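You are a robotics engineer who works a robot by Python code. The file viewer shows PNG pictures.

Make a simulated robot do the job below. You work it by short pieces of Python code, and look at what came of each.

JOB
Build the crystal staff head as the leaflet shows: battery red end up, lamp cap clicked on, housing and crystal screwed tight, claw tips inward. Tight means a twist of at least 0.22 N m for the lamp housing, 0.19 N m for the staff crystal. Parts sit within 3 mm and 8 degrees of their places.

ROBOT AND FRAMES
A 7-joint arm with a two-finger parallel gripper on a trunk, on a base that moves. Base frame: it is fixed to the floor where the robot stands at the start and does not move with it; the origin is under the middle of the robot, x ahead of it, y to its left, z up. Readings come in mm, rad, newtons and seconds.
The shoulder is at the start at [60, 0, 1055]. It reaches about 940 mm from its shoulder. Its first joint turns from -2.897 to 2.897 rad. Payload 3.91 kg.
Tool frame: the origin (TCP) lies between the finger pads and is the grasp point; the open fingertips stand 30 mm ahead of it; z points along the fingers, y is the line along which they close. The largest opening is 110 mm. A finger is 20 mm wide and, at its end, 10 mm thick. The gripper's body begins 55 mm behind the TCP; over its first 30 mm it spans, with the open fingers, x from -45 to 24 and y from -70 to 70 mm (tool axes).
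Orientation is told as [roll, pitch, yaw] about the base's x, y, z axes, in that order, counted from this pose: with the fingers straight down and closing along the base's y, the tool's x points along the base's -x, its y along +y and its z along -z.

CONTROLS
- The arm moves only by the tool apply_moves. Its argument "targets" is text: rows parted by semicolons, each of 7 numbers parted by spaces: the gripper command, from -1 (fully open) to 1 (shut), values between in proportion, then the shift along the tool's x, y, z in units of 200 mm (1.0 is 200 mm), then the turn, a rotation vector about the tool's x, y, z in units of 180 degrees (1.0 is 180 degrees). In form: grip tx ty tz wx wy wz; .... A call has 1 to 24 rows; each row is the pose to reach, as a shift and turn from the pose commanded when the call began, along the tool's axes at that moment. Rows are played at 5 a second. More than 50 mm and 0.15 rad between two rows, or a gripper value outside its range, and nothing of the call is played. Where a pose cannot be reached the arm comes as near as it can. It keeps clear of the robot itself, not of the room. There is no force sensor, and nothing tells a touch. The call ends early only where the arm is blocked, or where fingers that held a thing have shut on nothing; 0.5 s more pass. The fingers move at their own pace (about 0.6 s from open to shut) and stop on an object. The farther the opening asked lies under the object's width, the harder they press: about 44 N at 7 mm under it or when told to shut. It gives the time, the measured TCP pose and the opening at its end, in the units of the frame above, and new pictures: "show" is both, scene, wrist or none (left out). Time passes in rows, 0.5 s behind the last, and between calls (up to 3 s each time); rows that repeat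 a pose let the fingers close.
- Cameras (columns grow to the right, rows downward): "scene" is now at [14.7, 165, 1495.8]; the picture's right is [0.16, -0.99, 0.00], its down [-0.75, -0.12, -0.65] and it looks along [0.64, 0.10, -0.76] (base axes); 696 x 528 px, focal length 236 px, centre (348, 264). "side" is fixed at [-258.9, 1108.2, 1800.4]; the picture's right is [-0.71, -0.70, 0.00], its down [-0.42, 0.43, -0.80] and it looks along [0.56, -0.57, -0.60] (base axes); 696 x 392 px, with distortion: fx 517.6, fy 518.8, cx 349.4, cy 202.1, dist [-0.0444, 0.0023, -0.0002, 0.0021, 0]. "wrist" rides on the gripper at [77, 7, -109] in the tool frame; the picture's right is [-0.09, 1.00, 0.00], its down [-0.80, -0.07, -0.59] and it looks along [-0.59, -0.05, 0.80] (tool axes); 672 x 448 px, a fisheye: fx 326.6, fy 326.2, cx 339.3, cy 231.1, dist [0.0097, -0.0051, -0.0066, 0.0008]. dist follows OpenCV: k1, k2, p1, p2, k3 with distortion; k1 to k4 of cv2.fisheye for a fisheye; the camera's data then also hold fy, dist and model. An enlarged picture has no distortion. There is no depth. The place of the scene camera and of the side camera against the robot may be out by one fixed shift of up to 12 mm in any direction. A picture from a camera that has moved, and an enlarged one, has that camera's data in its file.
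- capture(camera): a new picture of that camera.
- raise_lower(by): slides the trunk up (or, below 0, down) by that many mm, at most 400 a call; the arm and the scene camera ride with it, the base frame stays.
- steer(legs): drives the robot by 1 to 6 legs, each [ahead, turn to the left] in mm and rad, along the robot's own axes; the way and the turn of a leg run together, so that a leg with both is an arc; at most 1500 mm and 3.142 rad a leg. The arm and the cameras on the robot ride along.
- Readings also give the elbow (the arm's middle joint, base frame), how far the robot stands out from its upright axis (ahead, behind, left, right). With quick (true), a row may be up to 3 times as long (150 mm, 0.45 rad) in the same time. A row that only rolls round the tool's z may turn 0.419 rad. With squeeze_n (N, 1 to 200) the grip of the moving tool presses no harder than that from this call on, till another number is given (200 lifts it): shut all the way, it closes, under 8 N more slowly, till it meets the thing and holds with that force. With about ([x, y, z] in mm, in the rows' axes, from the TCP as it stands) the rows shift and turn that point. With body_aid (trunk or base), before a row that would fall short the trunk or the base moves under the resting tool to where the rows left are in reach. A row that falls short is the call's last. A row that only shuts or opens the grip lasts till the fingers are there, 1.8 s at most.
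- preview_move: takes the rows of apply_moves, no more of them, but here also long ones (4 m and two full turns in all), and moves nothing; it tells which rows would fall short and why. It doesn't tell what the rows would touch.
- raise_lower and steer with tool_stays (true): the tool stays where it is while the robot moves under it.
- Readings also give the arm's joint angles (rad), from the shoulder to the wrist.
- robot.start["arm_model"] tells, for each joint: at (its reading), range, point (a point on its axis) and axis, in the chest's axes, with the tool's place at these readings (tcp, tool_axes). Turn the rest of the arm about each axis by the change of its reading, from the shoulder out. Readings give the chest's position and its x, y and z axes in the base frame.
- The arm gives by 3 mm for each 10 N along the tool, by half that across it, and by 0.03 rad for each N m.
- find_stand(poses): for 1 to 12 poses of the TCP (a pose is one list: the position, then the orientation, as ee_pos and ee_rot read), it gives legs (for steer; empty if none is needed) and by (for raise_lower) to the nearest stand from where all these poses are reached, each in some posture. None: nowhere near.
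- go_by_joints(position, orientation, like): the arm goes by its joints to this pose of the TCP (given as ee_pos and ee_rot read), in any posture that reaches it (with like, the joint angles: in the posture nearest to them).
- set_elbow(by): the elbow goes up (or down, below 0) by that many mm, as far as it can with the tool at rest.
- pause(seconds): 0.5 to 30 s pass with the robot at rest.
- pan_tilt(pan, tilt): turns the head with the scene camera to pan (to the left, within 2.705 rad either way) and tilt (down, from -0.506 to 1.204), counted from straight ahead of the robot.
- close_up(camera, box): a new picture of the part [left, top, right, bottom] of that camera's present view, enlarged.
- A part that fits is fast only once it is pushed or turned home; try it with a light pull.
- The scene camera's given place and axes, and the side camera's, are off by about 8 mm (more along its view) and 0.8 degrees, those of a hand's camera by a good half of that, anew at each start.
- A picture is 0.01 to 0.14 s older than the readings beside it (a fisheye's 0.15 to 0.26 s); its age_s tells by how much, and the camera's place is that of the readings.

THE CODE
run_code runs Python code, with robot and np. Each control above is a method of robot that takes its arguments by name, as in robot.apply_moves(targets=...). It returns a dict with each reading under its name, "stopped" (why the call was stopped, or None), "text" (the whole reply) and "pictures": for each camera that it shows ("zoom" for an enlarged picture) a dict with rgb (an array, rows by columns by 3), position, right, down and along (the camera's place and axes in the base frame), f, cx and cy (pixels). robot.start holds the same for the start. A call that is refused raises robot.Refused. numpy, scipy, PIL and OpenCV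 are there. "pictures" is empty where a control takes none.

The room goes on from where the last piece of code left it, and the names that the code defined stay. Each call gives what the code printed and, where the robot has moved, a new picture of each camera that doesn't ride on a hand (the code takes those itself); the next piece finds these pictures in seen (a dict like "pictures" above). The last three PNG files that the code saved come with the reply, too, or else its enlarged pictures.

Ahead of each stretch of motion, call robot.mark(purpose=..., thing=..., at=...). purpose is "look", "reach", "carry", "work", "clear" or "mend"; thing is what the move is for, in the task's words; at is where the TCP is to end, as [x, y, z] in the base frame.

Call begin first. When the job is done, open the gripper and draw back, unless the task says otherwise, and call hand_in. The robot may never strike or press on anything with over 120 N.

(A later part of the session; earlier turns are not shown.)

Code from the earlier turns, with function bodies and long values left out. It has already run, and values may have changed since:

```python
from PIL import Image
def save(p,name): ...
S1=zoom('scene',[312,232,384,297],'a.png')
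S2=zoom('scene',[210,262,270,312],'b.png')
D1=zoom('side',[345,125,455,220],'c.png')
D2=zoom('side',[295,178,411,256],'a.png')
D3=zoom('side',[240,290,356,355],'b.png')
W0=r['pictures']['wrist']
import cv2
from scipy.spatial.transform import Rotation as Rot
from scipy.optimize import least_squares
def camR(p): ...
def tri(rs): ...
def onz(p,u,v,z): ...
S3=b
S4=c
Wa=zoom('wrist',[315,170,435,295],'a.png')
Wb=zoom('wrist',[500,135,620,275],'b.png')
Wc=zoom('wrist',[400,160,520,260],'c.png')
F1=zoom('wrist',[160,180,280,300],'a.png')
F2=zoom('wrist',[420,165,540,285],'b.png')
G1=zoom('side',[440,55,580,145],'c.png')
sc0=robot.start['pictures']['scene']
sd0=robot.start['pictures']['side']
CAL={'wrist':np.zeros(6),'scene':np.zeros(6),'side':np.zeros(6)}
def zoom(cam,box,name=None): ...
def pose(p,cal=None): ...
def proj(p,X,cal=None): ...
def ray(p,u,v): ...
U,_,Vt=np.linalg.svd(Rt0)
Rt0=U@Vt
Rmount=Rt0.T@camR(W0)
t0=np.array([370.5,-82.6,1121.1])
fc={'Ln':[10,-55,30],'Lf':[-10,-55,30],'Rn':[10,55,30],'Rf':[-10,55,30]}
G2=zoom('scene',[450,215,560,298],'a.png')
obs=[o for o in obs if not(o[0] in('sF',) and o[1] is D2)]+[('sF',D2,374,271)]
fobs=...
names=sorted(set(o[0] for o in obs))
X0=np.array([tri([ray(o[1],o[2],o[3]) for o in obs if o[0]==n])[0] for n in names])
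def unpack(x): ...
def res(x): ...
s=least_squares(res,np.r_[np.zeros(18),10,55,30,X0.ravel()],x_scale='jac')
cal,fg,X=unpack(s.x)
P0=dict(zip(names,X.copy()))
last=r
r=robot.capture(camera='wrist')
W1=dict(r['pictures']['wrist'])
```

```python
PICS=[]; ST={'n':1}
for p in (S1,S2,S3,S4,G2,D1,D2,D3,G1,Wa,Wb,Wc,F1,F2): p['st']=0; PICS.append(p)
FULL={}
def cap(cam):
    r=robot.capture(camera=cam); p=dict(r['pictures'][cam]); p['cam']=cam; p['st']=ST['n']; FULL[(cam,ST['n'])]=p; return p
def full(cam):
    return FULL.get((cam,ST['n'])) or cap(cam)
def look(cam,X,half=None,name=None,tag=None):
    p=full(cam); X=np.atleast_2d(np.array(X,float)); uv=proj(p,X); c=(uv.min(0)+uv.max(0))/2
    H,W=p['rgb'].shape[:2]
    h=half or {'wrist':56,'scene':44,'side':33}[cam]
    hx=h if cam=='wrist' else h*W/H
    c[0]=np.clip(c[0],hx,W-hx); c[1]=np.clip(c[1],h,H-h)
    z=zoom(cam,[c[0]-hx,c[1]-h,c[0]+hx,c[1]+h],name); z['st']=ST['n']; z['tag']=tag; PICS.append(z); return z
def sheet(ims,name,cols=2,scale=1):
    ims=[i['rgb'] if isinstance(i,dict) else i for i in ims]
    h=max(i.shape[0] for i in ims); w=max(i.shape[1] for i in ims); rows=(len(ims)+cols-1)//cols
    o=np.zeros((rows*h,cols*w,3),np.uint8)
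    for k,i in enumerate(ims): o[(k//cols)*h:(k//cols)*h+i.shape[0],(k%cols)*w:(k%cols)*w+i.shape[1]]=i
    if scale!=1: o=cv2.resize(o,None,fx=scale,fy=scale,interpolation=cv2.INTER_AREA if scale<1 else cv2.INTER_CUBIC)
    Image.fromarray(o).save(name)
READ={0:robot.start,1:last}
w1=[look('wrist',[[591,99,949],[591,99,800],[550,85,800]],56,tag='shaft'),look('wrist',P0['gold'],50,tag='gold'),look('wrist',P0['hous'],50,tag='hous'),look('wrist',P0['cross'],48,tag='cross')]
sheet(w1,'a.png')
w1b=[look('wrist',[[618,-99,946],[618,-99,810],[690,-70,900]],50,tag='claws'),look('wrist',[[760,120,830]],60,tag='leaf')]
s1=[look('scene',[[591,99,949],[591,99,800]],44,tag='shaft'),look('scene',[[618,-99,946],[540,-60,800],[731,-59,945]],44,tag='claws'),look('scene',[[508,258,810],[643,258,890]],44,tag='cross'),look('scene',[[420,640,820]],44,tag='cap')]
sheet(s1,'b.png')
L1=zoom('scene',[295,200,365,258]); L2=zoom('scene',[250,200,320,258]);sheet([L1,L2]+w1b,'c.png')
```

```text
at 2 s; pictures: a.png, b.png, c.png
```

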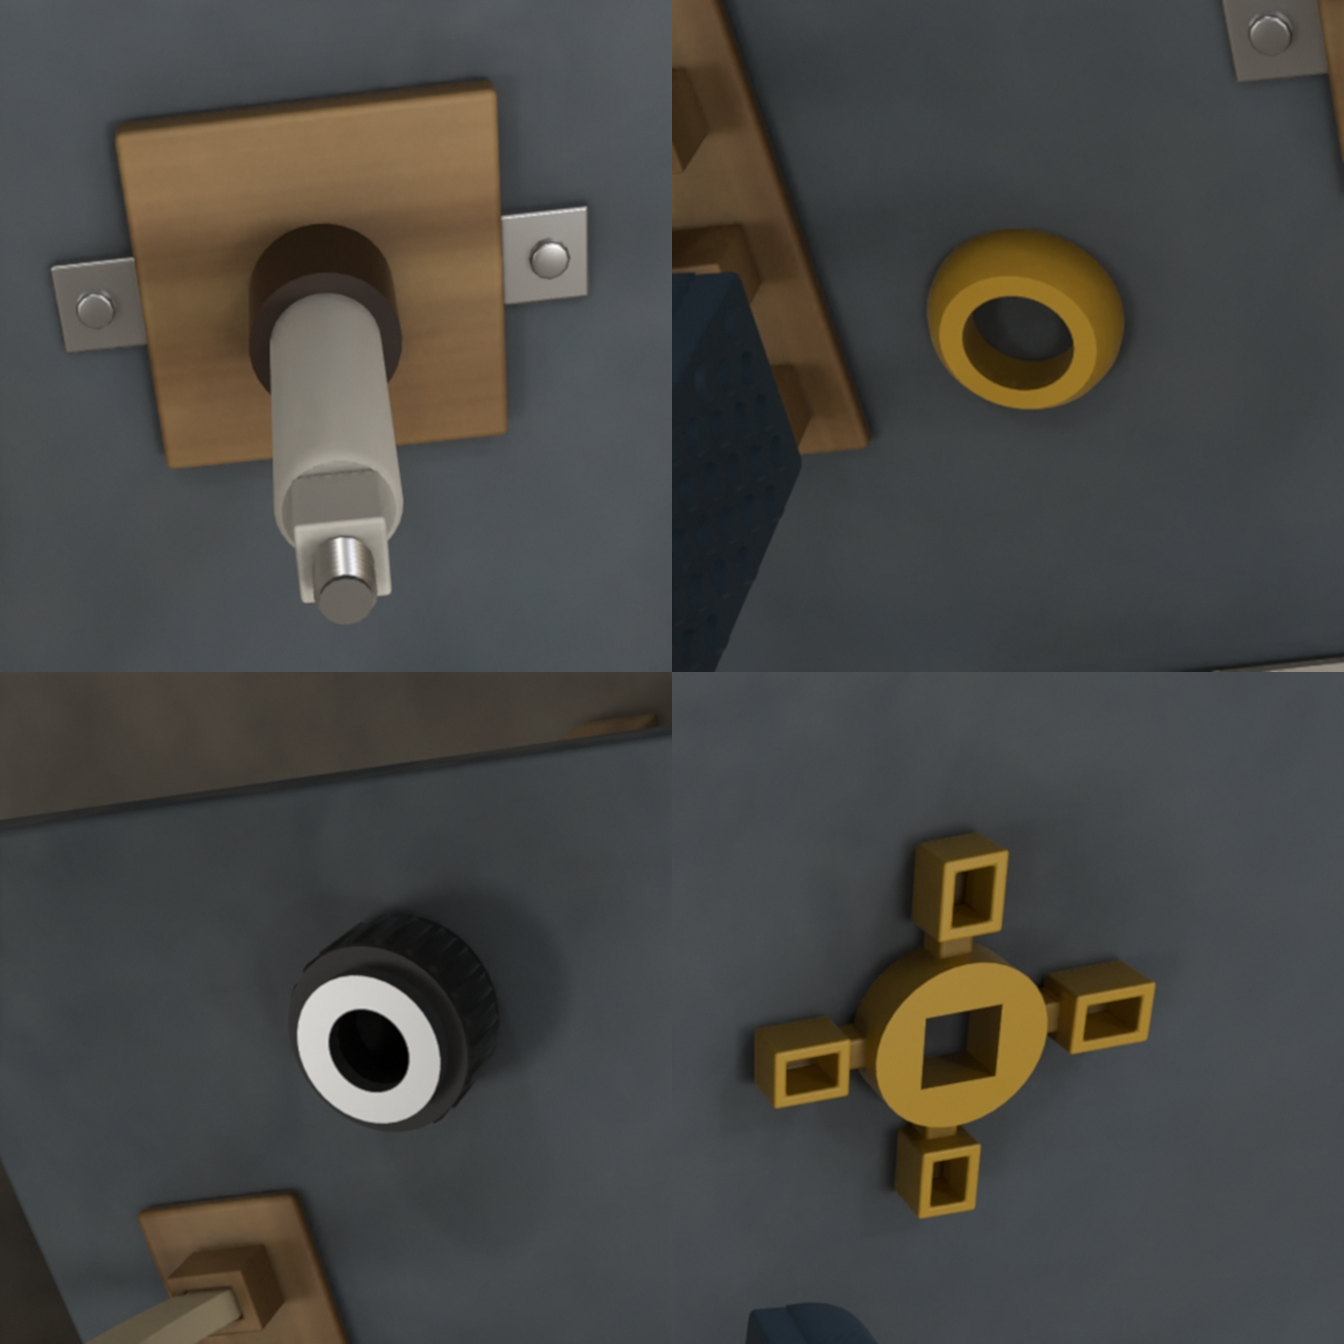

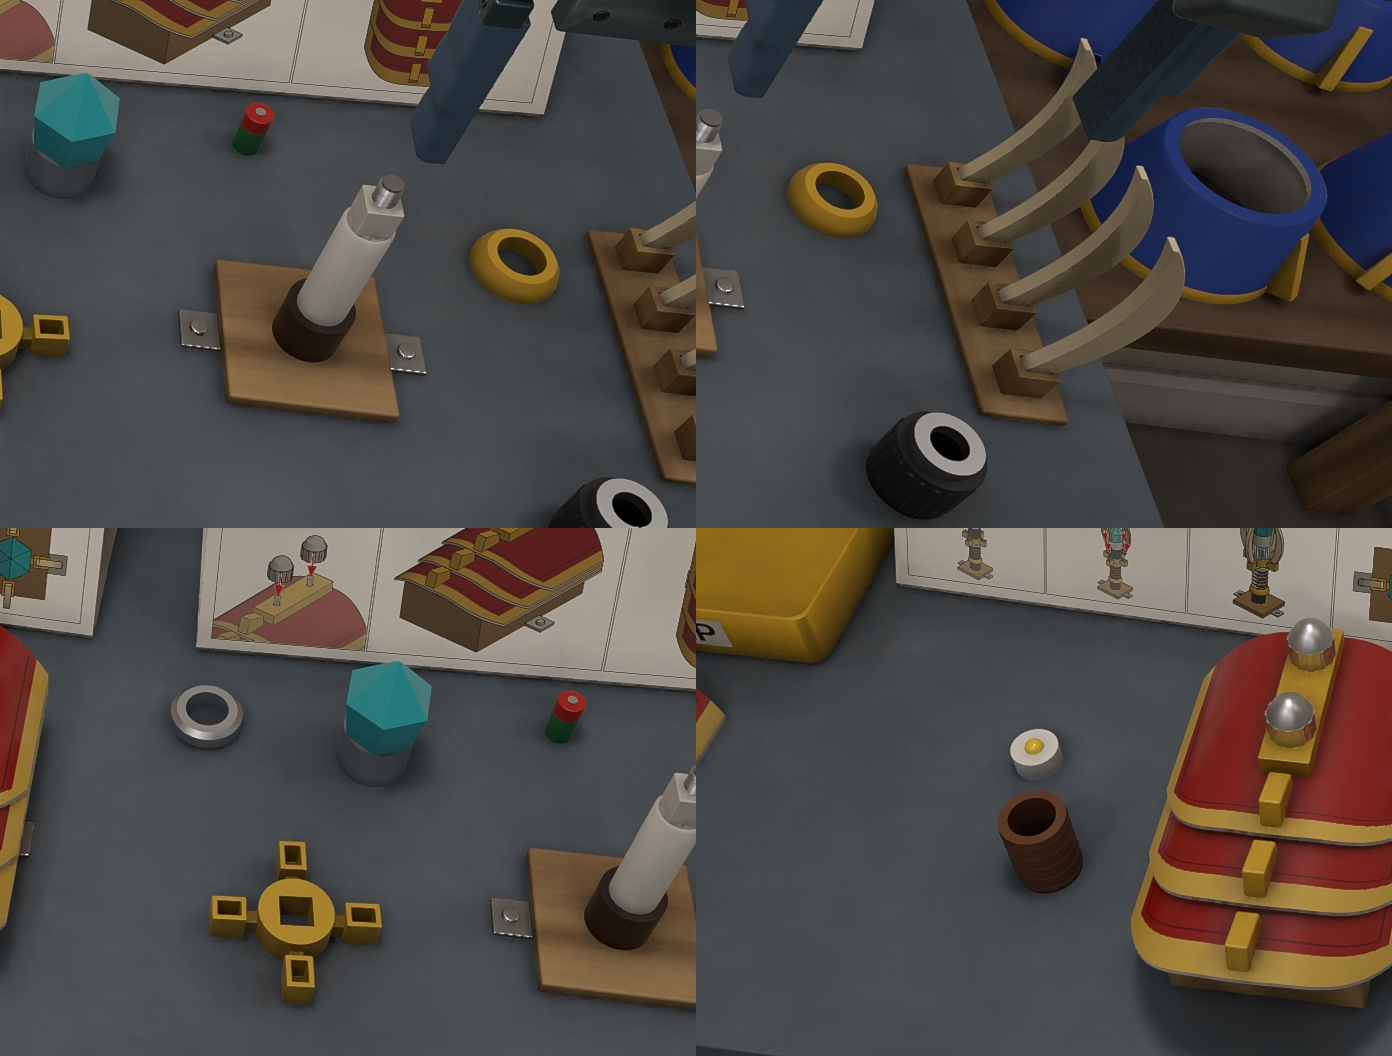

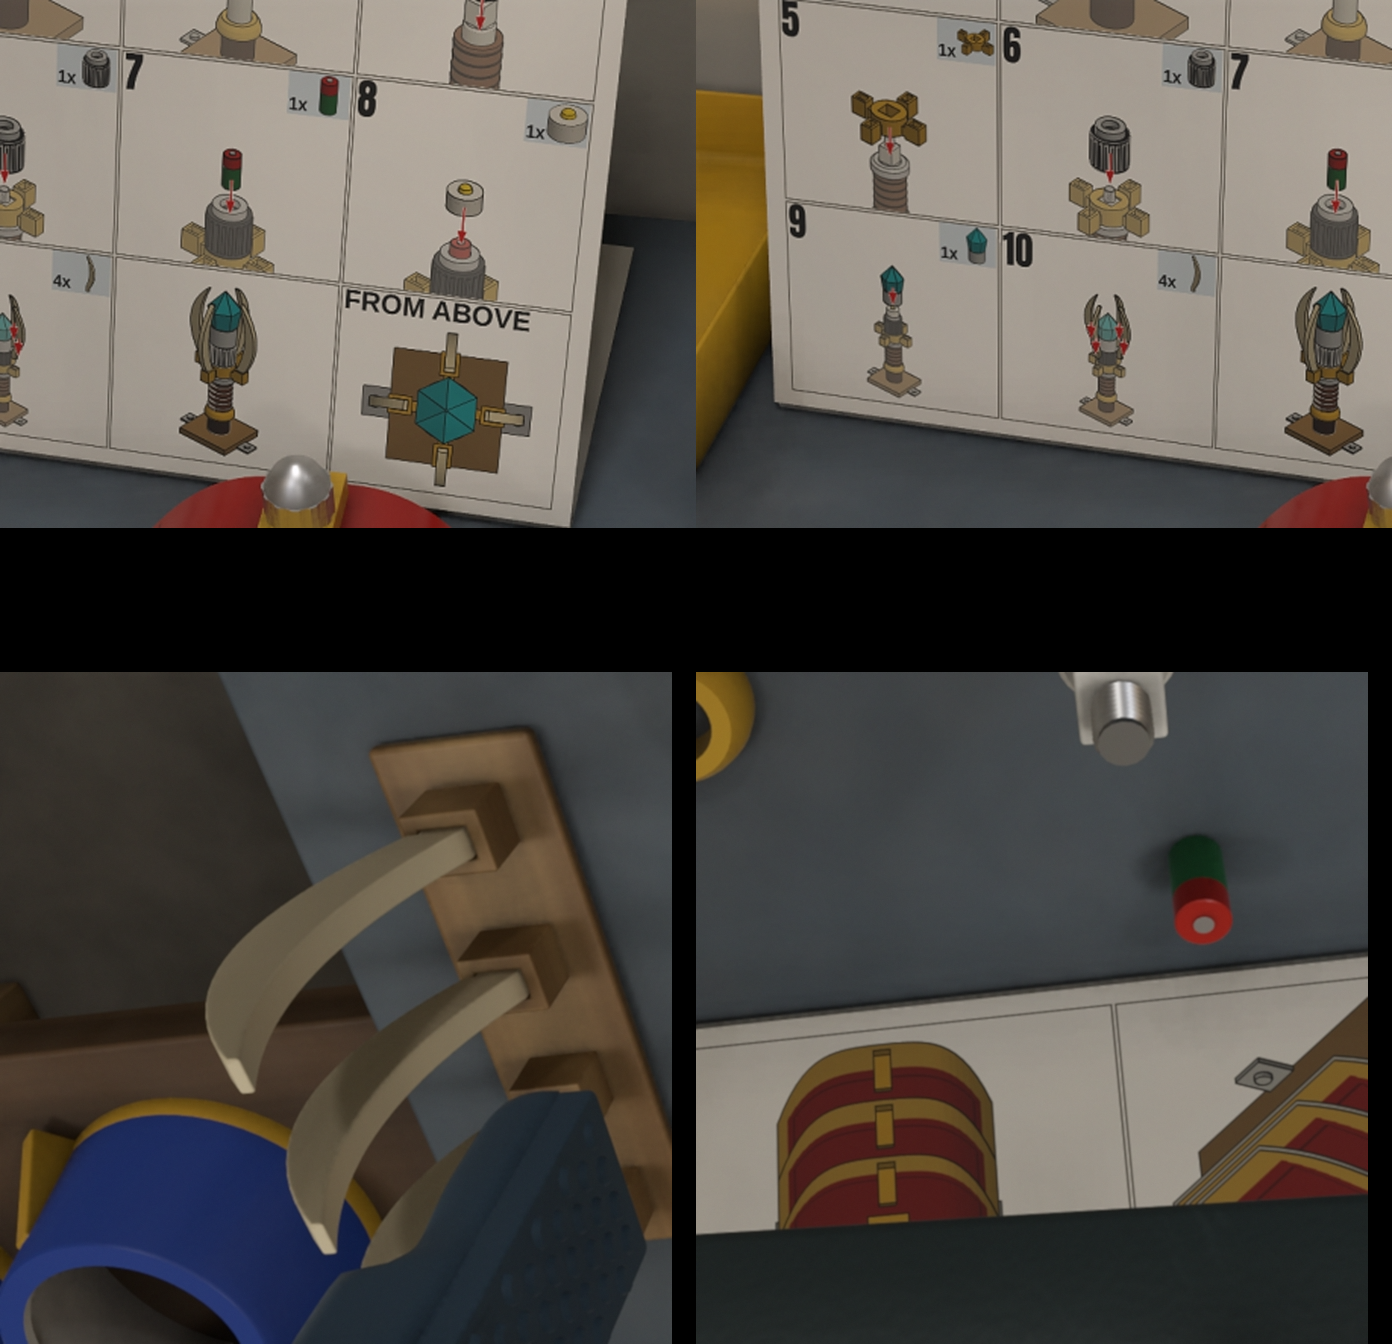

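```python
from scipy.ndimage import map_coordinates, gaussian_filter
def fimg(p):
    if '_f' not in p: p['_f']=cv2.GaussianBlur(p['rgb'].astype(np.float32),(0,0),0.8)
    return p['_f']
def samp(p,uv):
    sh=uv.shape[:-1]; u=uv.reshape(-1,uv.shape[-2],2).astype(np.float32)
    f=fimg(p)
    o=np.stack([map_coordinates(f[...,k],[u[...,1],u[...,0]],order=1,mode='nearest') for k in range(3)],-1)
    return o.reshape(sh+(3,))
def ortho(p,c,z,half,s=10,ang=0,ex=None,ey=None):
    g=(np.arange(int(2*half*s)+1)/s-half)
    if ex is None:
        ex=np.array([np.sin(ang),-np.cos(ang),0]); ey=np.array([-np.cos(ang),-np.sin(ang),0])
    X=np.array([c[0],c[1],z])+g[None,:,None]*np.array(ex)+g[:,None,None]*np.array(ey)
    uv=proj(p,X).astype(np.float32)
    return cv2.remap(p['rgb'],uv[...,0],uv[...,1],cv2.INTER_CUBIC)
def circ(q,arcs=None,n=120):
    a=np.linspace(0,2*np.pi,n,endpoint=False) if arcs is None else np.radians(np.concatenate([np.arange(a0,a1,2.5) for a0,a1 in arcs]))
    N=np.stack([np.cos(a),np.sin(a)],1); return np.array(q[:2])+q[2]*N,N
def rect(q,arcs=None,n=20):
    e=np.array([np.cos(q[2]),np.sin(q[2])]); f=np.array([-e[1],e[0]]); t=np.linspace(-.8,.8,n)[:,None]; P=[];N=[]
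    for k,(nn,tt,a,b) in enumerate([(e,f,q[3],q[4]),(f,e,q[4],q[3]),(-e,f,q[3],q[4]),(-f,e,q[4],q[3])]):
        if arcs is None or k in arcs: P.append(np.array(q[:2])+nn*a/2+t*tt*b/2); N.append(np.tile(nn,(n,1)))
    return np.concatenate(P),np.concatenate(N)
def z3(P,z): return np.concatenate([P,np.full(P.shape[:-1]+(1,),float(z))],-1)
def fit(p,shape,q,z,srch=1.5,dr=0.0,arcs=None,free=None,win=2.5):
    q=np.array(q,float); sc=np.linalg.svd(proj(p,np.array([[q[0]+1,q[1],z],[q[0],q[1]+1,z]]))-proj(p,[q[0],q[1],z]))[1].mean(); px=1/sc
    if srch>0:
        g=np.arange(-srch,srch+1e-6,max(px,srch/12)); best=(-1,)
        D=np.stack(np.meshgrid(g,g),-1).reshape(-1,1,2)
        for d in (np.arange(-dr,dr+1e-6,max(px,dr/5)) if dr else [0]):
            q2=q.copy()
            if shape is circ: q2[2]+=d
            else: q2[3:]+=2*d
            P,N=shape(q2,arcs); P=P[::2];N=N[::2]; h=max(1.3*px,srch/12)
            G=np.linalg.norm(samp(p,proj(p,z3(P+D+h*N,z)))-samp(p,proj(p,z3(P+D-h*N,z))),axis=-1)
            S=np.sqrt(G).mean(1); k=S.argmax()
            if S[k]>best[0]: q3=q2.copy(); q3[:2]+=D[k,0]; best=(S[k],q3)
        q=best[1]
    free=list(range(len(q))) if free is None else free
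    for w in (win*1.5,win):
        P,N=shape(q,arcs); t=np.arange(-w,w+.01,.25)*px
        Q=P[:,None]+t[None,:,None]*N[:,None]
        G=np.linalg.norm(samp(p,proj(p,z3(Q+.8*px*N[:,None],z)))-samp(p,proj(p,z3(Q-.8*px*N[:,None],z))),axis=-1)
        G=gaussian_filter(G,(0.6,1.0)); k=G.argmax(1); ok=(k>0)&(k<len(t)-1)&(G.max(1)>1.5); k=np.clip(k,1,len(t)-2); i=np.arange(len(k))
        off=0.5*(G[i,k-1]-G[i,k+1])/np.minimum(G[i,k-1]-2*G[i,k]+G[i,k+1],-1e-6); E=P+(t[k]+np.clip(off,-1,1)*.25*px)[:,None]*N
        uv=proj(p,z3(E,z)); H,W=p['rgb'].shape[:2]; ok&=(uv[:,0]>3)&(uv[:,0]<W-4)&(uv[:,1]>3)&(uv[:,1]<H-4)
        def rr(x):
            q2=q.copy(); q2[free]=x; P2,N2=shape(q2,arcs); return (((E-P2)*N2).sum(1)/px)[ok]
        s=least_squares(rr,q[free],loss='cauchy',f_scale=0.4); q[free]=s.x
    return dict(q=q,z=z,uv=proj(p,[q[0],q[1],z]),E=uv[ok],inl=float((abs(s.fun)<.7).sum()/len(ok)),mad=float(np.median(abs(s.fun))),p=p,shape=shape,sc=sc)
def vis(f,size=330):
    p=f['p']; P,_=f['shape'](f['q']); uv=proj(p,z3(P,f['z'])); c=(uv.min(0)+uv.max(0))/2; h=(uv.max(0)-uv.min(0)).max()*.7+4; s=size/(2*h)
    M=np.array([[s,0,size/2-s*c[0]],[0,s,size/2-s*c[1]]]); im=cv2.warpAffine(p['rgb'],M,(size,size),flags=cv2.INTER_CUBIC)
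    im=(255*(im/255.)**.7).astype(np.uint8)
    for u in uv[::3]: cv2.circle(im,tuple(int(round(v*8)) for v in (u-c)*s+size/2),8,(255,0,255),-1,cv2.LINE_AA,3)
    return im
FE={'hous':(circ,[542.6,-59.6,15],842.6),'gold':(circ,[697,1,16.5],815),'cross':(circ,[508,258,21],820.4),'silver':(circ,[621.6,361.5,12.8],814),
'stud':(circ,[591.3,99,4.6],948.8),'bat':(circ,[715.4,163,2.6],834),'sleeve':(circ,[389.8,614.6,12.8],850.5),'cap':(circ,[448.9,670.2,13],815),
'sN':(rect,[474.65,242.8,.43,18,14],820.2),'sF':(rect,[541.3,273.5,.43,18,14],820.2),'sL':(rect,[492.6,291.4,.43,14,18],820.2),'sR':(rect,[523,224.3,.43,14,18],820.2),
'tabL':(rect,[570.9,152.3,.35,20,20],801.5),'tabR':(rect,[610.1,46,.35,20,20],801.5)}
jobs=[('hous',w1[2]),('gold',w1[1]),('cross',w1[3]),('stud',w1[0]),('bat',w1b[1]),('sN',w1[3]),('sF',w1[3]),('sL',w1[3]),('sR',w1[3]),
('hous',Wa),('gold',Wa),('cross',Wb),('silver',Wb),('hous',s1[1]),('gold',s1[0]),('cross',s1[2]),('stud',s1[0]),('bat',s1[0]),('silver',s1[2]),('sleeve',s1[3]),('cap',s1[3]),
('hous',S4),('gold',S3),('cross',S1),('stud',S3),('bat',S3),('silver',S1),('sleeve',S2),('cap',S2),('hous',D1),('cross',D2),('silver',D2),('sleeve',D3),('cap',D3),('bat',D2),('stud',D1)]
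FITS=[]
for n,p in jobs:
    sh,q,z=FE[n]; f=fit(p,sh,q,z,srch=(4 if p['st']==1 or n=='gold' else 1.5),dr=1.0 if n not in('bat','stud') else .3); f['n']=n; FITS.append(f); print(n,p['cam'],p['st'],f['q'],round(f['inl'],2),round(f['mad'],2))
sheet([vis(f,220) for f in FITS],'a.png',6)
```

```text
hous wrist 1 [543.44 -60.25  15.98] 1.0 0.04
gold wrist 1 [700.05  -1.53  16.05] 0.33 0.38
cross wrist 1 [509.17 257.61  20.92] 1.0 0.08
stud wrist 1 [593.14  98.45   4.96] 0.85 0.13
bat wrist 1 [716.87 161.53   3.05] 1.0 0.05
sN wrist 1 [473.83 243.13   0.42  15.86  11.94] 0.96 0.05
sF wrist 1 [540.7  273.31   0.42  15.83  11.92] 0.97 0.05
sL wrist 1 [492.14 291.78   0.42  11.9   15.94] 0.99 0.04
sR wrist 1 [524.24 223.96   0.43  14.65  18.6 ] 1.0 0.05
hous wrist 0 [542.7  -59.78  15.98] 1.0 0.05
gold wrist 0 [698.5   -1.96  16.05] 0.38 0.37
cross wrist 0 [507.94 257.73  21.  ] 1.0 0.06
silver wrist 0 [622.01 361.25  13.3 ] 1.0 0.07
hous scene 1 [542.23 -58.39  15.95] 1.0 0.05
gold scene 1 [696.23   0.25  16.11] 0.45 0.47
cross scene 1 [507.11 258.95  20.92] 1.0 0.08
stud scene 1 [590.74  99.83   5.49] 0.82 0.29
bat scene 1 [714.74 164.     3.05] 1.0 0.05
silver scene 1 [620.7  362.33  13.28] 1.0 0.04
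sleeve scene 1 [389.4  615.36  13.32] 1.0 0.05
cap scene 1 [448.94 671.8   14.6 ] 1.0 0.07
hous scene 0 [542.72 -59.44  15.92] 1.0 0.05
gold scene 0 [696.87  -0.54  16.1 ] 0.42 0.48
cross scene 0 [507.66 258.08  20.91] 1.0 0.1
stud scene 0 [592.01  98.65   4.98] 0.74 0.16
bat scene 0 [715.63 163.11   2.98] 1.0 0.04
silver scene 0 [621.66 361.67  13.38] 1.0 0.07
sleeve scene 0 [390.02 614.76  13.46] 1.0 0.09
cap scene 0 [449.84 671.42  14.54] 1.0 0.11
hous side 0 [543.45 -61.12  16.03] 1.0 0.07
cross side 0 [507.92 258.45  20.94] 1.0 0.05
silver side 0 [621.89 361.21  13.35] 1.0 0.04
sleeve side 0 [390.16 614.46  13.36] 1.0 0.04
cap side 0 [449.96 669.71  14.48] 1.0 0.03
bat side 0 [716.7  162.45   3.02] 1.0 0.09
stud side 0 [593.06  97.37   4.79] 0.78 0.11
at 2 s; pictures: a.png
```

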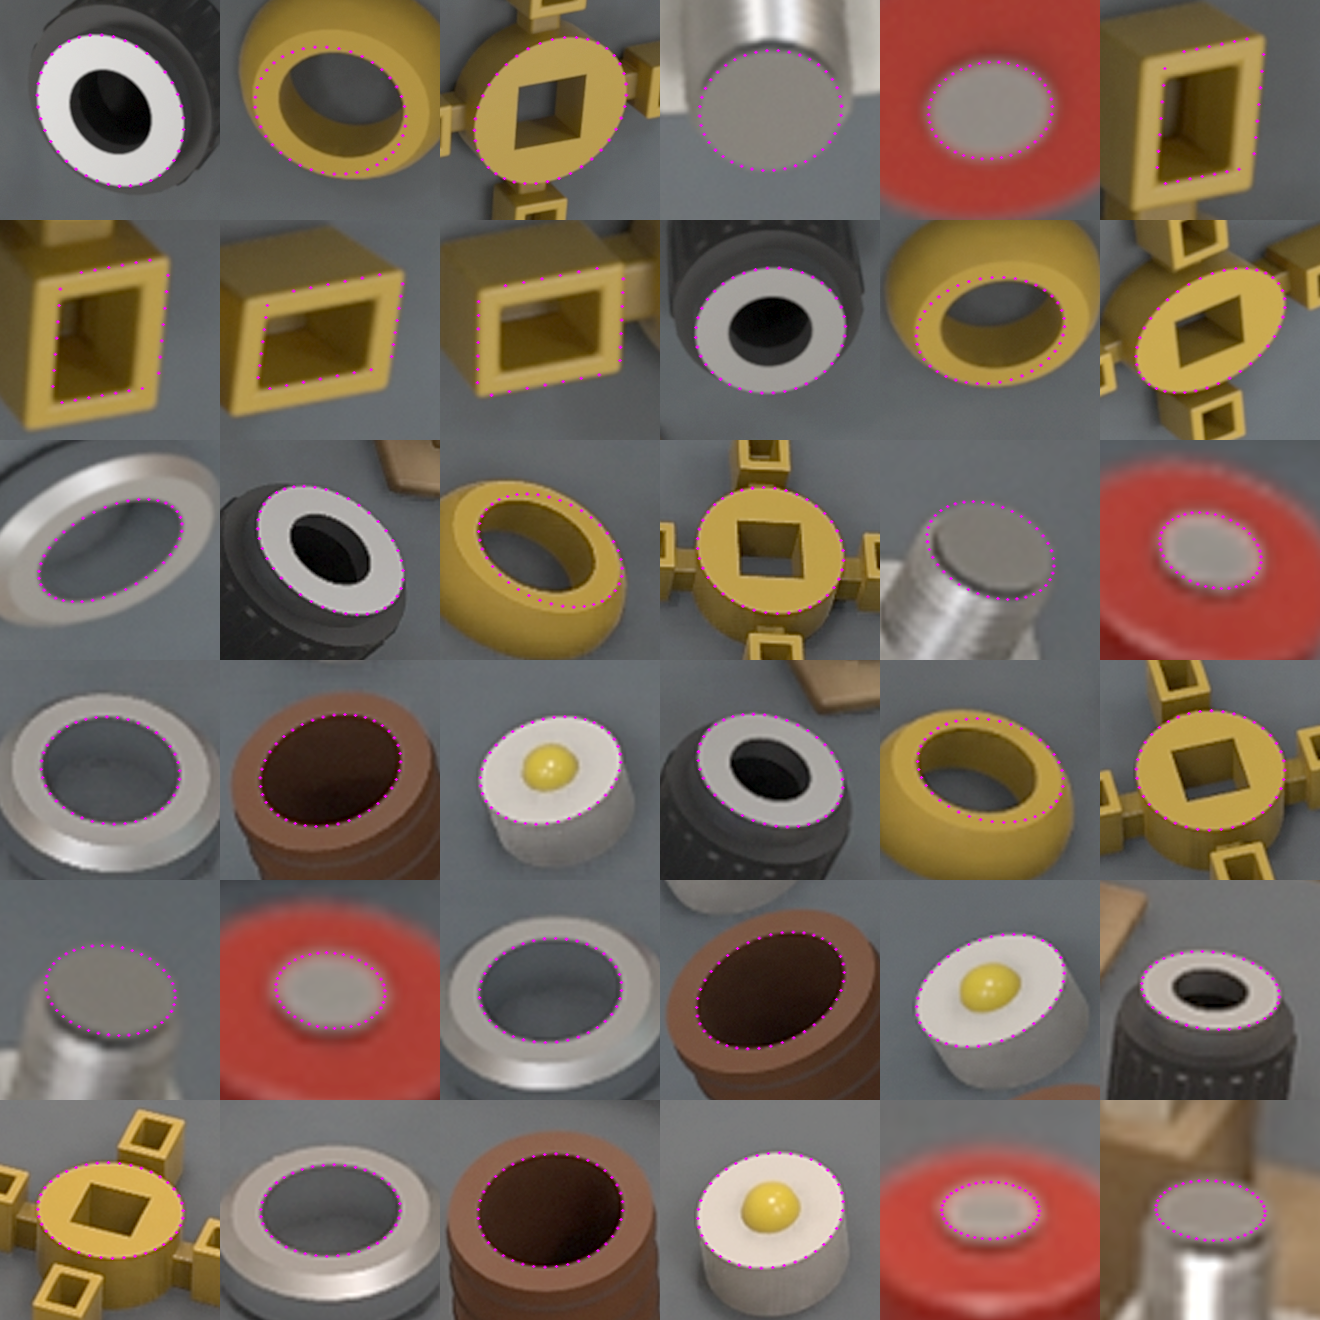

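```python
FE['gold']=(circ,[697.5,1.3,13.35],815); FE['hous']=(circ,[543,-60,16],842.6); FE['silver']=(circ,[621.6,361.5,13.35],814); FE['sleeve']=(circ,[390,614.6,13.35],850.5)
FE['cap']=(circ,[449.5,670.5,14.5],815); FE['bat']=(circ,[715.8,162.7,3],834); FE['stud']=(circ,[592.3,98.6,4.9],948.8)
for n,q in {'sN':[474.9,242.5,.42,18.6,14.6],'sF':[541.5,272.8,.42,18.6,14.6],'sL':[493.3,291.2,.42,14.6,18.6],'sR':[523.6,224.2,.42,14.6,18.6]}.items(): FE[n]=(rect,q,820.2)
OBS=[]
def meas(n,p,srch=1.5,add=True,thr=.7,sig=.3,**k):
    sh,q,z=FE[n]; f=fit(p,sh,q,z,srch=srch,**k); f['n']=n
    good=f['inl']>thr and (abs(f['q'][2]-q[2])<.25 if sh is circ else np.abs(f['q'][3:]-q[3:]).max()<.6)
    if add and good:
        OBS[:]=[o for o in OBS if not(o[0]==n and o[1] is p)]; OBS.append((n,p,f['uv'][0],f['uv'][1],sig))
    print(n,p['cam'],p['st'],f['q'],round(f['inl'],2),round(f['mad'],2),'' if good else 'BAD'); return f
jobs+=[(n,p) for n in('sN','sF','sL','sR') for p in (Wb,s1[2],S1,D2)]
FITS=[meas(n,p,2.2,sig=.3 if n!='stud' else .6) for n,p in jobs]
TF=[meas(n,p,2.5,add=False,dr=1,arcs=a) for n,a in(('tabL',[0,1,2]),('tabR',[0,2,3])) for p in (w1[0],s1[0])]
sheet([vis(f,220) for f in FITS if f['n'] in('gold','sN','sF','sL','sR')]+[vis(f,220) for f in TF],'a.png',6)
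FOBS=[('Ln',F1,437,109),('Lf',F1,485,252),('Rn',F2,131,122),('Rf',F2,113,267)]
TM=np.array([77.,7,-108.7])
def toolpose(p):
    R=camR(p)@Rmount.T; return R,np.array(p['position'])-R@TM
DP={}
def pose(p,cal=None):
    c=(cal or CAL); d=(c.get('dp') if cal else DP) or {}
    if '_R' not in p: p['_R']=camR(p)
    Rn=p['_R']; t=np.array(p['position'],float); e=d.get((p['cam'],p.get('st')))
    if e is not None:
        dR=Rot.from_rotvec(e[:3]).as_matrix()
        if p['cam']=='wrist': o=t-Rn@Rmount.T@TM; t=o+dR@(t-o)
        Rn=dR@Rn; t=t+e[3:]
    c=c[p['cam']]
    return Rn@Rot.from_rotvec(c[:3]).as_matrix(), t+Rn@c[3:]
PT={}
from scipy.sparse import lil_matrix
def BA(extra=None,sp=.4,sr=.0012,verbose=True):
    cnt={}
    for o in OBS: cnt.setdefault(o[0],set()).add((o[1]['cam'],o[1]['st'] if o[1]['cam']!='side' else 0))
    nm=sorted(n for n in cnt if len(cnt[n])>1); ob=[o for o in OBS if o[0] in nm]
    sts=sorted(set((o[1]['cam'],o[1]['st']) for o in ob if o[1]['cam']!='side'))
    X0=np.array([PT[n] if n in PT else tri([ray(o[1],o[2],o[3]) for o in ob if o[0]==n])[0] for n in nm])
    grp={}
    for o in ob: grp.setdefault(id(o[1]),[]).append(o)
    grp=[(g[0][1],[nm.index(o[0]) for o in g],np.array([o[2:4] for o in g],float),np.array([o[4] for o in g])[:,None],g) for g in grp.values()]
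    def un(x):
        c={'wrist':x[0:6],'scene':x[6:12],'side':x[12:18],'dp':{s:x[21+6*i:27+6*i] for i,s in enumerate(sts)}}
        return c,x[18:21],x[21+6*len(sts):].reshape(-1,3)
    def res(x):
        c,fg,X=un(x); r=[((proj(p,X[ix],c)-uv)/sg).ravel() for p,ix,uv,sg,_ in grp]
        Rc=Rmount@Rot.from_rotvec(c['wrist'][:3]).as_matrix(); tc=TM+Rmount@c['wrist'][3:]
        for n,p,u,v in FOBS:
            Y=Rc.T@(np.sign(fc[n])*fg-tc); r.append((np.array([p['cx'],p['cy']])+p['f']*Y[:2]/Y[2]-[u,v])/3)
        r+=[c['wrist']/([.008]*3+[6]*3),c['scene']/([.014]*3+[12]*3),c['side']/([.014]*3+[12]*3),(fg-[9.7,55.1,29.8])/[.5,.3,.4]]
        r+=[v/([sr]*3+[sp]*3) for v in c['dp'].values()]
        D=dict(zip(nm,X))
        if extra: r.append(np.array(extra(D)))
        return np.concatenate(r)
    x0=np.r_[CAL['wrist'],CAL['scene'],CAL['side'],9.7,55,30,np.concatenate([DP.get(s,np.zeros(6)) for s in sts]),X0.ravel()]
    s=least_squares(res,x0,x_scale='jac',loss='soft_l1',f_scale=2,max_nfev=25)
    c,fg,X=un(s.x); DP.update({k:v.copy() for k,v in c.pop('dp').items()}); CAL.update({k:v.copy() for k,v in c.items()}); PT.update(dict(zip(nm,X.copy())))
    sd=np.sqrt(np.diag(np.linalg.pinv(s.jac.T@s.jac,hermitian=True,rcond=1e-18)))
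    for n in nm:
        if n in FE: sh,q,z=FE[n]; q=list(q); q[:2]=PT[n][:2]; FE[n]=(sh,q,PT[n][2])
    for i,k in enumerate(('wrist','scene','side')): print(k,np.degrees(c[k][:3]),c[k][3:],'sd',sd[6*i+3:6*i+6])
    print('cam in tool',TM+Rmount@CAL['wrist'][3:],'fg',fg,'cost',round(s.cost,1),len(s.fun))
    if verbose:
        for k in sts: print(k,DP[k][:3]*1000,DP[k][3:])
        for n,x,e in zip(nm,X,un(sd)[2]): print(n,x,e)
    i=0
    for g in grp:
        for o in g[4]:
            if np.abs(s.fun[i:i+2]).max()>2.5: print('outlier',o[0],o[1]['cam'],o[1]['st'],s.fun[i:i+2]*o[4])
            i+=2
OBS+=[(n,p,u,v,1.0) for n,p,u,v in obs if n in('ctip','t1','t2','t3','t4','tc','leafc')]
OBS+=[('ctip',s1[0],86,72,1),('ctip',s1[2],398,132,1),('t1',s1[1],389,41,1),('t3',s1[1],446,168,1),('t4',s1[1],476,239.5,1),('leafc',s1[2],197,119,1),('t4',w1b[0],238.5,403,1),('t3',w1b[0],321,566,1)]
def extra(D):
    r=[(D[a][2]-D[b][2])/.1 for a,b in(('sN','sF'),('sL','sR'),('sN','sL'))]+[(D[a][2]-D[b][2])/.4 for a,b in(('t1','t2'),('t2','t3'),('t3','t4'),('t1','t4'))]
    return r
BA(extra)
```

```text
hous wrist 1 [543.44 -60.25  15.98] 1.0 0.04 
gold wrist 1 [698.     0.55  13.28] 1.0 0.06 
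cross wrist 1 [509.17 257.61  20.92] 1.0 0.08 
stud wrist 1 [593.14  98.45   4.96] 0.83 0.14 
bat wrist 1 [716.87 161.53   3.05] 1.0 0.05 
sN wrist 1 [475.6  242.44   0.42  18.5   14.65] 1.0 0.1 
sF wrist 1 [542.55 272.61   0.42  18.65  14.72] 1.0 0.04 
sL wrist 1 [493.97 291.11   0.42  14.69  18.68] 1.0 0.04 
sR wrist 1 [524.24 223.96   0.43  14.65  18.6 ] 1.0 0.05 
hous wrist 0 [542.7  -59.78  15.98] 1.0 0.05 
gold wrist 0 [696.76   0.46  13.25] 1.0 0.05 
cross wrist 0 [507.94 257.73  21.  ] 1.0 0.06 
silver wrist 0 [622.01 361.25  13.3 ] 1.0 0.07 
hous scene 1 [542.23 -58.39  15.95] 1.0 0.05 
gold scene 1 [695.8    3.37  13.2 ] 1.0 0.08 
cross scene 1 [507.11 258.95  20.92] 1.0 0.08 
stud scene 1 [590.74  99.83   5.49] 0.82 0.3 BAD
bat scene 1 [714.74 164.     3.05] 1.0 0.05 
silver scene 1 [620.7  362.33  13.28] 1.0 0.04 
sleeve scene 1 [389.4  615.36  13.32] 1.0 0.05 
cap scene 1 [448.95 671.8   14.6 ] 1.0 0.07 
hous scene 0 [542.72 -59.44  15.92] 1.0 0.05 
gold scene 0 [696.29   2.48  13.27] 1.0 0.05 
cross scene 0 [507.66 258.08  20.91] 1.0 0.1 
stud scene 0 [592.01  98.65   4.98] 0.74 0.16 
bat scene 0 [715.63 163.11   2.98] 1.0 0.04 
silver scene 0 [621.66 361.67  13.38] 1.0 0.07 
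sleeve scene 0 [390.02 614.76  13.46] 1.0 0.09 
cap scene 0 [449.84 671.42  14.54] 1.0 0.11 
hous side 0 [543.45 -61.12  16.03] 1.0 0.07 
cross side 0 [507.92 258.45  20.94] 1.0 0.05 
silver side 0 [621.89 361.21  13.35] 1.0 0.04 
sleeve side 0 [390.16 614.46  13.36] 1.0 0.04 
cap side 0 [449.96 669.71  14.48] 1.0 0.03 
bat side 0 [716.7  162.45   3.02] 1.0 0.09 
stud side 0 [593.06  97.38   4.79] 0.78 0.11 
sN wrist 0 [474.4  242.48   0.43  18.99  14.79] 1.0 0.04 
sN scene 1 [473.62 243.66   0.43  18.71  14.73] 1.0 0.06 
sN scene 0 [474.09 242.75   0.43  18.75  14.7 ] 1.0 0.06 
sN side 0 [474.34 243.41   0.42  18.68  14.87] 1.0 0.03 
sF wrist 0 [541.23 272.75   0.42  18.96  14.79] 1.0 0.02 
sF scene 1 [540.31 274.18   0.43  18.73  14.72] 1.0 0.06 
sF scene 0 [540.89 273.32   0.43  18.76  14.67] 1.0 0.04 
sF side 0 [541.25 273.78   0.43  18.63  14.88] 1.0 0.03 
sL wrist 0 [492.68 291.17   0.42  14.93  18.78] 1.0 0.03 
sL scene 1 [491.8  292.45   0.42  14.78  18.74] 1.0 0.09 
sL scene 0 [492.38 291.53   0.43  14.78  18.64] 1.0 0.04 
sL side 0 [492.62 292.09   0.42  14.75  18.88] 1.0 0.04 
sR wrist 0 [522.88 224.07   0.42  14.99  18.79] 1.0 0.04 
sR scene 1 [522.06 225.5    0.43  14.77  18.63] 1.0 0.05 
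sR scene 0 [522.57 224.57   0.42  14.8   18.59] 1.0 0.04 
sR side 0 [522.96 225.06   0.42  14.7   18.85] 1.0 0.04 
tabL wrist 1 [640.6  -43.52   0.35  17.48 432.61] 0.73 0.03 BAD
tabL scene 1 [552.37 195.06   0.35  16.36 -72.19] 0.55 0.12 BAD
tabR wrist 1 [604.81  55.42   0.35  17.87  42.49] 0.77 0.07 BAD
tabR scene 1 [474.29 383.87   0.34  39.66 744.21] 0.35 0.09 BAD
wrist [-0.42 -0.33  0.02] [ 0.48 -6.11 -9.93] sd [0.47 0.49 1.06]
scene [ 0.09 -0.03 -0.19] [-8.11  3.2  -2.55] sd [1.48 1.48 1.63]
side [-0.09 -0.21 -0.6 ] [-6.27 -7.   -4.56] sd [3.49 3.79 4.71]
cam in tool [  87.74    8.42 -113.04] fg [ 9.47 55.05 29.82] cost 26.5 210
('scene', 0) [0.56 0.45 0.06] [-0.14  0.34  0.15]
('scene', 1) [-0.39 -0.62 -0.04] [ 0.23 -0.26 -0.15]
('wrist', 0) [ 0.53  0.48 -0.82] [ 0.2  -0.31  0.04]
('wrist', 1) [-0.42 -0.87  0.79] [-0.3   0.22 -0.05]
bat [719.56 161.81 833.12] [1.62 1.11 1.79]
cap [452.59 671.77 814.15] [1.73 2.29 2.08]
cross [510.52 258.2  818.74] [1.18 1.11 1.76]
ctip [645.87 258.87 891.44] [1.47 1.2  1.69]
gold [701.75  -0.36 812.37] [1.65 0.92 1.91]
hous [544.48 -60.98 842.19] [1.15 0.66 1.73]
leafc [677.25 390.48 804.41] [1.77 1.66 1.98]
sF [544.16 273.41 818.4 ] [1.26 1.18 1.76]
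sL [495.28 291.89 818.38] [1.19 1.2  1.76]
sN [476.79 242.99 818.38] [1.11 1.04 1.76]
sR [525.69 224.53 818.38] [1.19 1.03 1.76]
silver [625.04 361.52 812.94] [1.54 1.48 1.85]
sleeve [392.77 615.99 848.92] [1.56 2.07 1.96]
stud [593.49  98.28 949.44] [1.13 0.7  1.51]
t1 [734.33 -61.5  945.45] [1.89 0.99 1.73]
t2 [696.49 -75.16 945.45] [1.82 1.01 1.73]
t3 [659.19 -89.03 945.51] [1.54 0.84 1.73]
t4 [ 621.93 -102.2   945.55] [1.4  0.82 1.73]
tc [ 539.7  -190.54  796.31] [1.95 1.5  2.65]
outlier t3 scene 1 [0.36 2.51]
at 2 s; pictures: a.png
```

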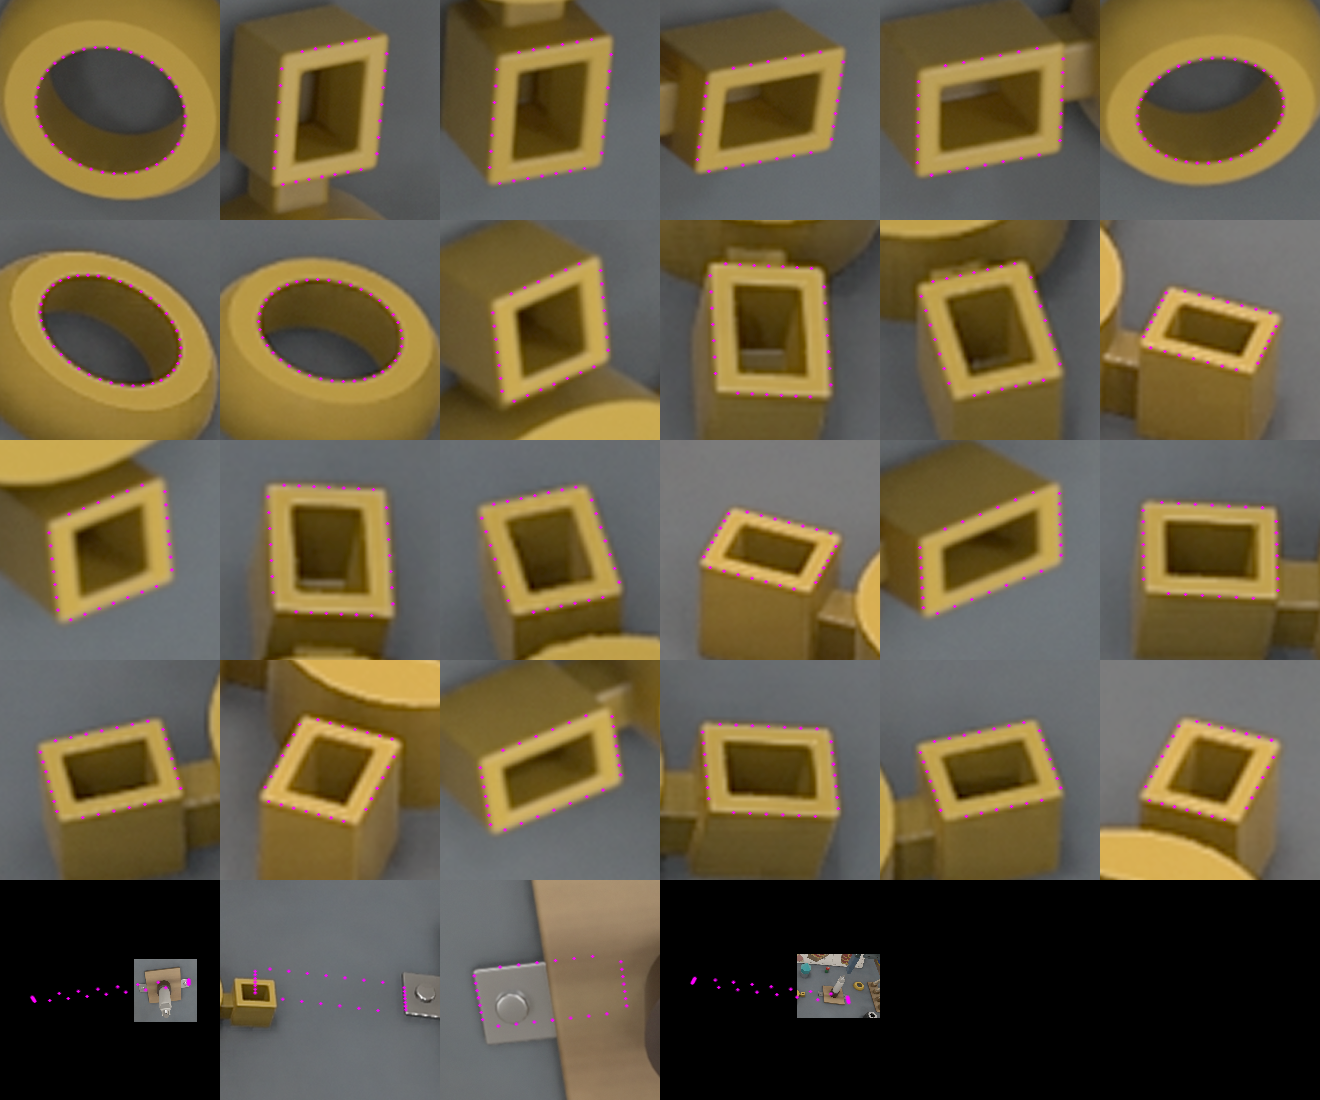

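```python
RD=np.diag([-1.,1,-1])
def RY(yaw,roll=0,pitch=0): return Rot.from_euler('xyz',[roll,pitch,yaw]).as_matrix()@RD
def eul(R): return Rot.from_matrix(R@RD).as_euler('xyz')
CMD={'t':np.array([504.1,58.0,1121.4]),'e':np.array([0,0,0.3185]),'w':110.}
def Rof(e): return RY(e[2],e[0],e[1])
def plan(wps,blend=40,v=46,om=.14,first=.45,lastf=.3,slow=None):
    # wps: (pos, euler or yaw or None, width or None); None is interpolated along the path
    P=[CMD['t']]+[np.array(w[0],float) for w in wps]
    E=[CMD['e']]+[None if w[1] is None else (np.array([0,0,w[1]],float) if np.isscalar(w[1]) else np.array(w[1],float)) for w in wps]
    Wd=[CMD['w']]+[w[2] for w in wps]
    L=np.r_[0,np.cumsum([max(np.linalg.norm(P[i+1]-P[i]),1e-3) for i in range(len(P)-1)])]
    def fill(A):
        k=[i for i,a in enumerate(A) if a is not None]; V=np.array([np.atleast_1d(A[i]) for i in k],float)
        return np.stack([np.interp(L,L[k],V[:,j]) for j in range(V.shape[1])],1)
    Q=np.concatenate([np.array(P),fill(E),fill(Wd)],1); D=[Q[0]]
    bl=blend if np.iterable(blend) else [blend]*len(Q)
    for i in range(1,len(Q)-1):
        l0=L[i]-L[i-1]; l1=L[i+1]-L[i]
        a=Q[i]+(Q[i-1]-Q[i])*min(bl[i-1]/l0,.5 if i>1 else .9); b=Q[i]+(Q[i+1]-Q[i])*min(bl[i-1]/l1,.5 if i<len(Q)-2 else .9)
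        D+=list(np.linspace(D[-1],a,40)[1:]); D+=[(1-t)**2*a+2*t*(1-t)*Q[i]+t*t*b for t in np.linspace(0,1,30)[1:]]
    D+=list(np.linspace(D[-1],Q[-1],40)[1:]); D=np.array(D); d=np.diff(D,axis=0)
    dl=np.linalg.norm(d[:,:3],axis=1); vv=np.full(len(dl),float(v)); cl=np.cumsum(dl)
    if slow:
        for (l,vs) in slow: vv[(cl<l) if l>0 else (cl>cl[-1]+l)]=vs
    c=np.maximum(dl/vv,np.linalg.norm(d[:,3:6],axis=1)/om)+1e-9; s=np.cumsum(c)-c/2; T=c.sum()
    sp=np.minimum(1,np.minimum(np.sqrt(first**2*.3+s*first*1.6),np.sqrt(lastf**2*.3+(T-s)*lastf*1.6)))
    t=np.r_[0,np.cumsum(c/sp)]; n=max(1,int(np.ceil(t[-1]))); tt=np.linspace(0,t[-1],n+1)[1:]
    return np.stack([np.interp(tt,t,D[:,j]) for j in range(7)],1)
def rows(Q):
    R0=Rof(CMD['e']); o=[]
    for q in Q:
        o.append(' '.join('%.6f'%x for x in [np.clip(1-2*q[6]/110,-1,1),*(R0.T@(q[:3]-CMD['t'])/200),*(Rot.from_matrix(R0.T@Rof(q[3:6])).as_rotvec()/np.pi)]))
    return '; '.join(o)
LOG=[]
def run(Q,**k):
    global last
    Q=np.array(Q,float); assert len(Q)<=24,len(Q)
    r=robot.apply_moves(targets=rows(Q),**k); last=r; ST['n']+=1; READ[ST['n']]=r
    CMD.update(t=Q[-1,:3].copy(),e=Q[-1,3:6].copy(),w=float(Q[-1,6])); LOG.append((ST['n'],Q[-1].copy(),r))
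    de=(np.array(r['ee_rot'])-CMD['e']+np.pi)%(2*np.pi)-np.pi
    print('st',ST['n'],'rows',len(Q),'t',r['time_s'],'pos',r['ee_pos'],'err',np.array(r['ee_pos'])-CMD['t'],'rot err mrad',de*1000,'w',r['gripper_width'],'q',r['joint angles'],'chest z',r['chest position'][2])
    if r['stopped']: print('STOPPED',r['text'])
    return r
def go(wps,mv=None,**k): return run(plan(wps,**k),**(mv or {}))
def predict(t,e,X):
    R=Rof(e); Rc=R@Rmount; p={k:W0[k] for k in('f','fy','cx','cy','dist','model','cam')}; p.update(position=np.array(t)+R@TM,right=Rc[:,0],down=Rc[:,1],along=Rc[:,2]); return proj(p,X)
g=PT['gold']
for z in (1020,980,940): print(z,predict([g[0],g[1],z],[0,0,-1.22],[PT[n] for n in('stud','gold','hous','t4','t1','bat')]).tolist())
Q=plan([([g[0]-15,g[1]+4,1070],None,None),([g[0],g[1],1010],-1.22,70)]); print(Q)
print(robot.preview_move(targets=rows(Q))['text'])
robot.mark(purpose='reach',thing='gold ring',at=[float(g[0]),float(g[1]),831])
run(Q)
p=cap('wrist'); w2=[look('wrist',PT['stud'],56),look('wrist',PT['gold'],56),look('wrist',PT['hous'],56),look('wrist',[PT['t4'],[618,-99,810]],60),look('wrist',[593,98,810],60)]
sheet([p]+w2,'a.png',3)
```

```text
1020 [[193.34307641754586, -24.958712948058718], [340.37198591620233, 108.03585376163869], [175.80732428545045, 142.58801496498137], [211.95348791448652, 255.48232065632578], [361.07160810225173, 246.5942330343293], [410.6604052787353, -44.642488973341045]]
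980 [[158.15270491557408, -30.931288424776227], [340.3010986265287, 119.83173435888735], [158.150022730012, 159.21933687576015], [196.5341916865757, 291.68192132592674], [363.86809318981364, 285.4834023515316], [421.20209268870224, -53.336884661830396]]
940 [[105.0311681022003, -35.98563095733576], [340.20873639020084, 135.1304063192589], [137.22747472748026, 180.06950711266163], [179.05721353443604, 336.2845722131309], [367.19201038806887, 335.6868391559847], [435.29892872063556, -64.51060565667282]]
[[ 513.02   55.35 1118.89    0.      0.      0.26  108.51]
 [ 528.74   50.67 1114.47    0.      0.      0.16  105.89]
 [ 549.19   44.58 1108.71    0.      0.      0.03  102.48]
 [ 569.8    38.45 1102.91    0.      0.     -0.1    99.05]
 [ 590.4    32.31 1097.11    0.      0.     -0.23   95.62]
 [ 611.01   26.18 1091.32    0.      0.     -0.37   92.18]
 [ 631.61   20.05 1085.52    0.      0.     -0.5    88.75]
 [ 652.18   13.92 1079.69    0.      0.     -0.63   85.31]
 [ 670.16    8.6  1071.17    0.      0.     -0.76   81.88]
 [ 683.9     4.59 1058.26    0.      0.     -0.9    78.45]
 [ 693.      1.99 1042.01    0.      0.     -1.02   75.2 ]
 [ 697.54    0.76 1026.86    0.      0.     -1.12   72.69]
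 [ 700.25    0.04 1015.99    0.      0.     -1.18   70.95]
 [ 701.75   -0.36 1010.      0.      0.     -1.22   70.  ]]
every row is in reach
st 2 rows 14 t 4.9 pos [703.6, -1.1, 1009.0] err [ 1.85 -0.74 -1.  ] rot err mrad [-2. -3.  0.] w 71.0 q [0.215, 0.485, -0.244, 1.679, 0.131, 0.995, 1.037] chest z 1054.4
at 5 s; pictures: scene, side
```

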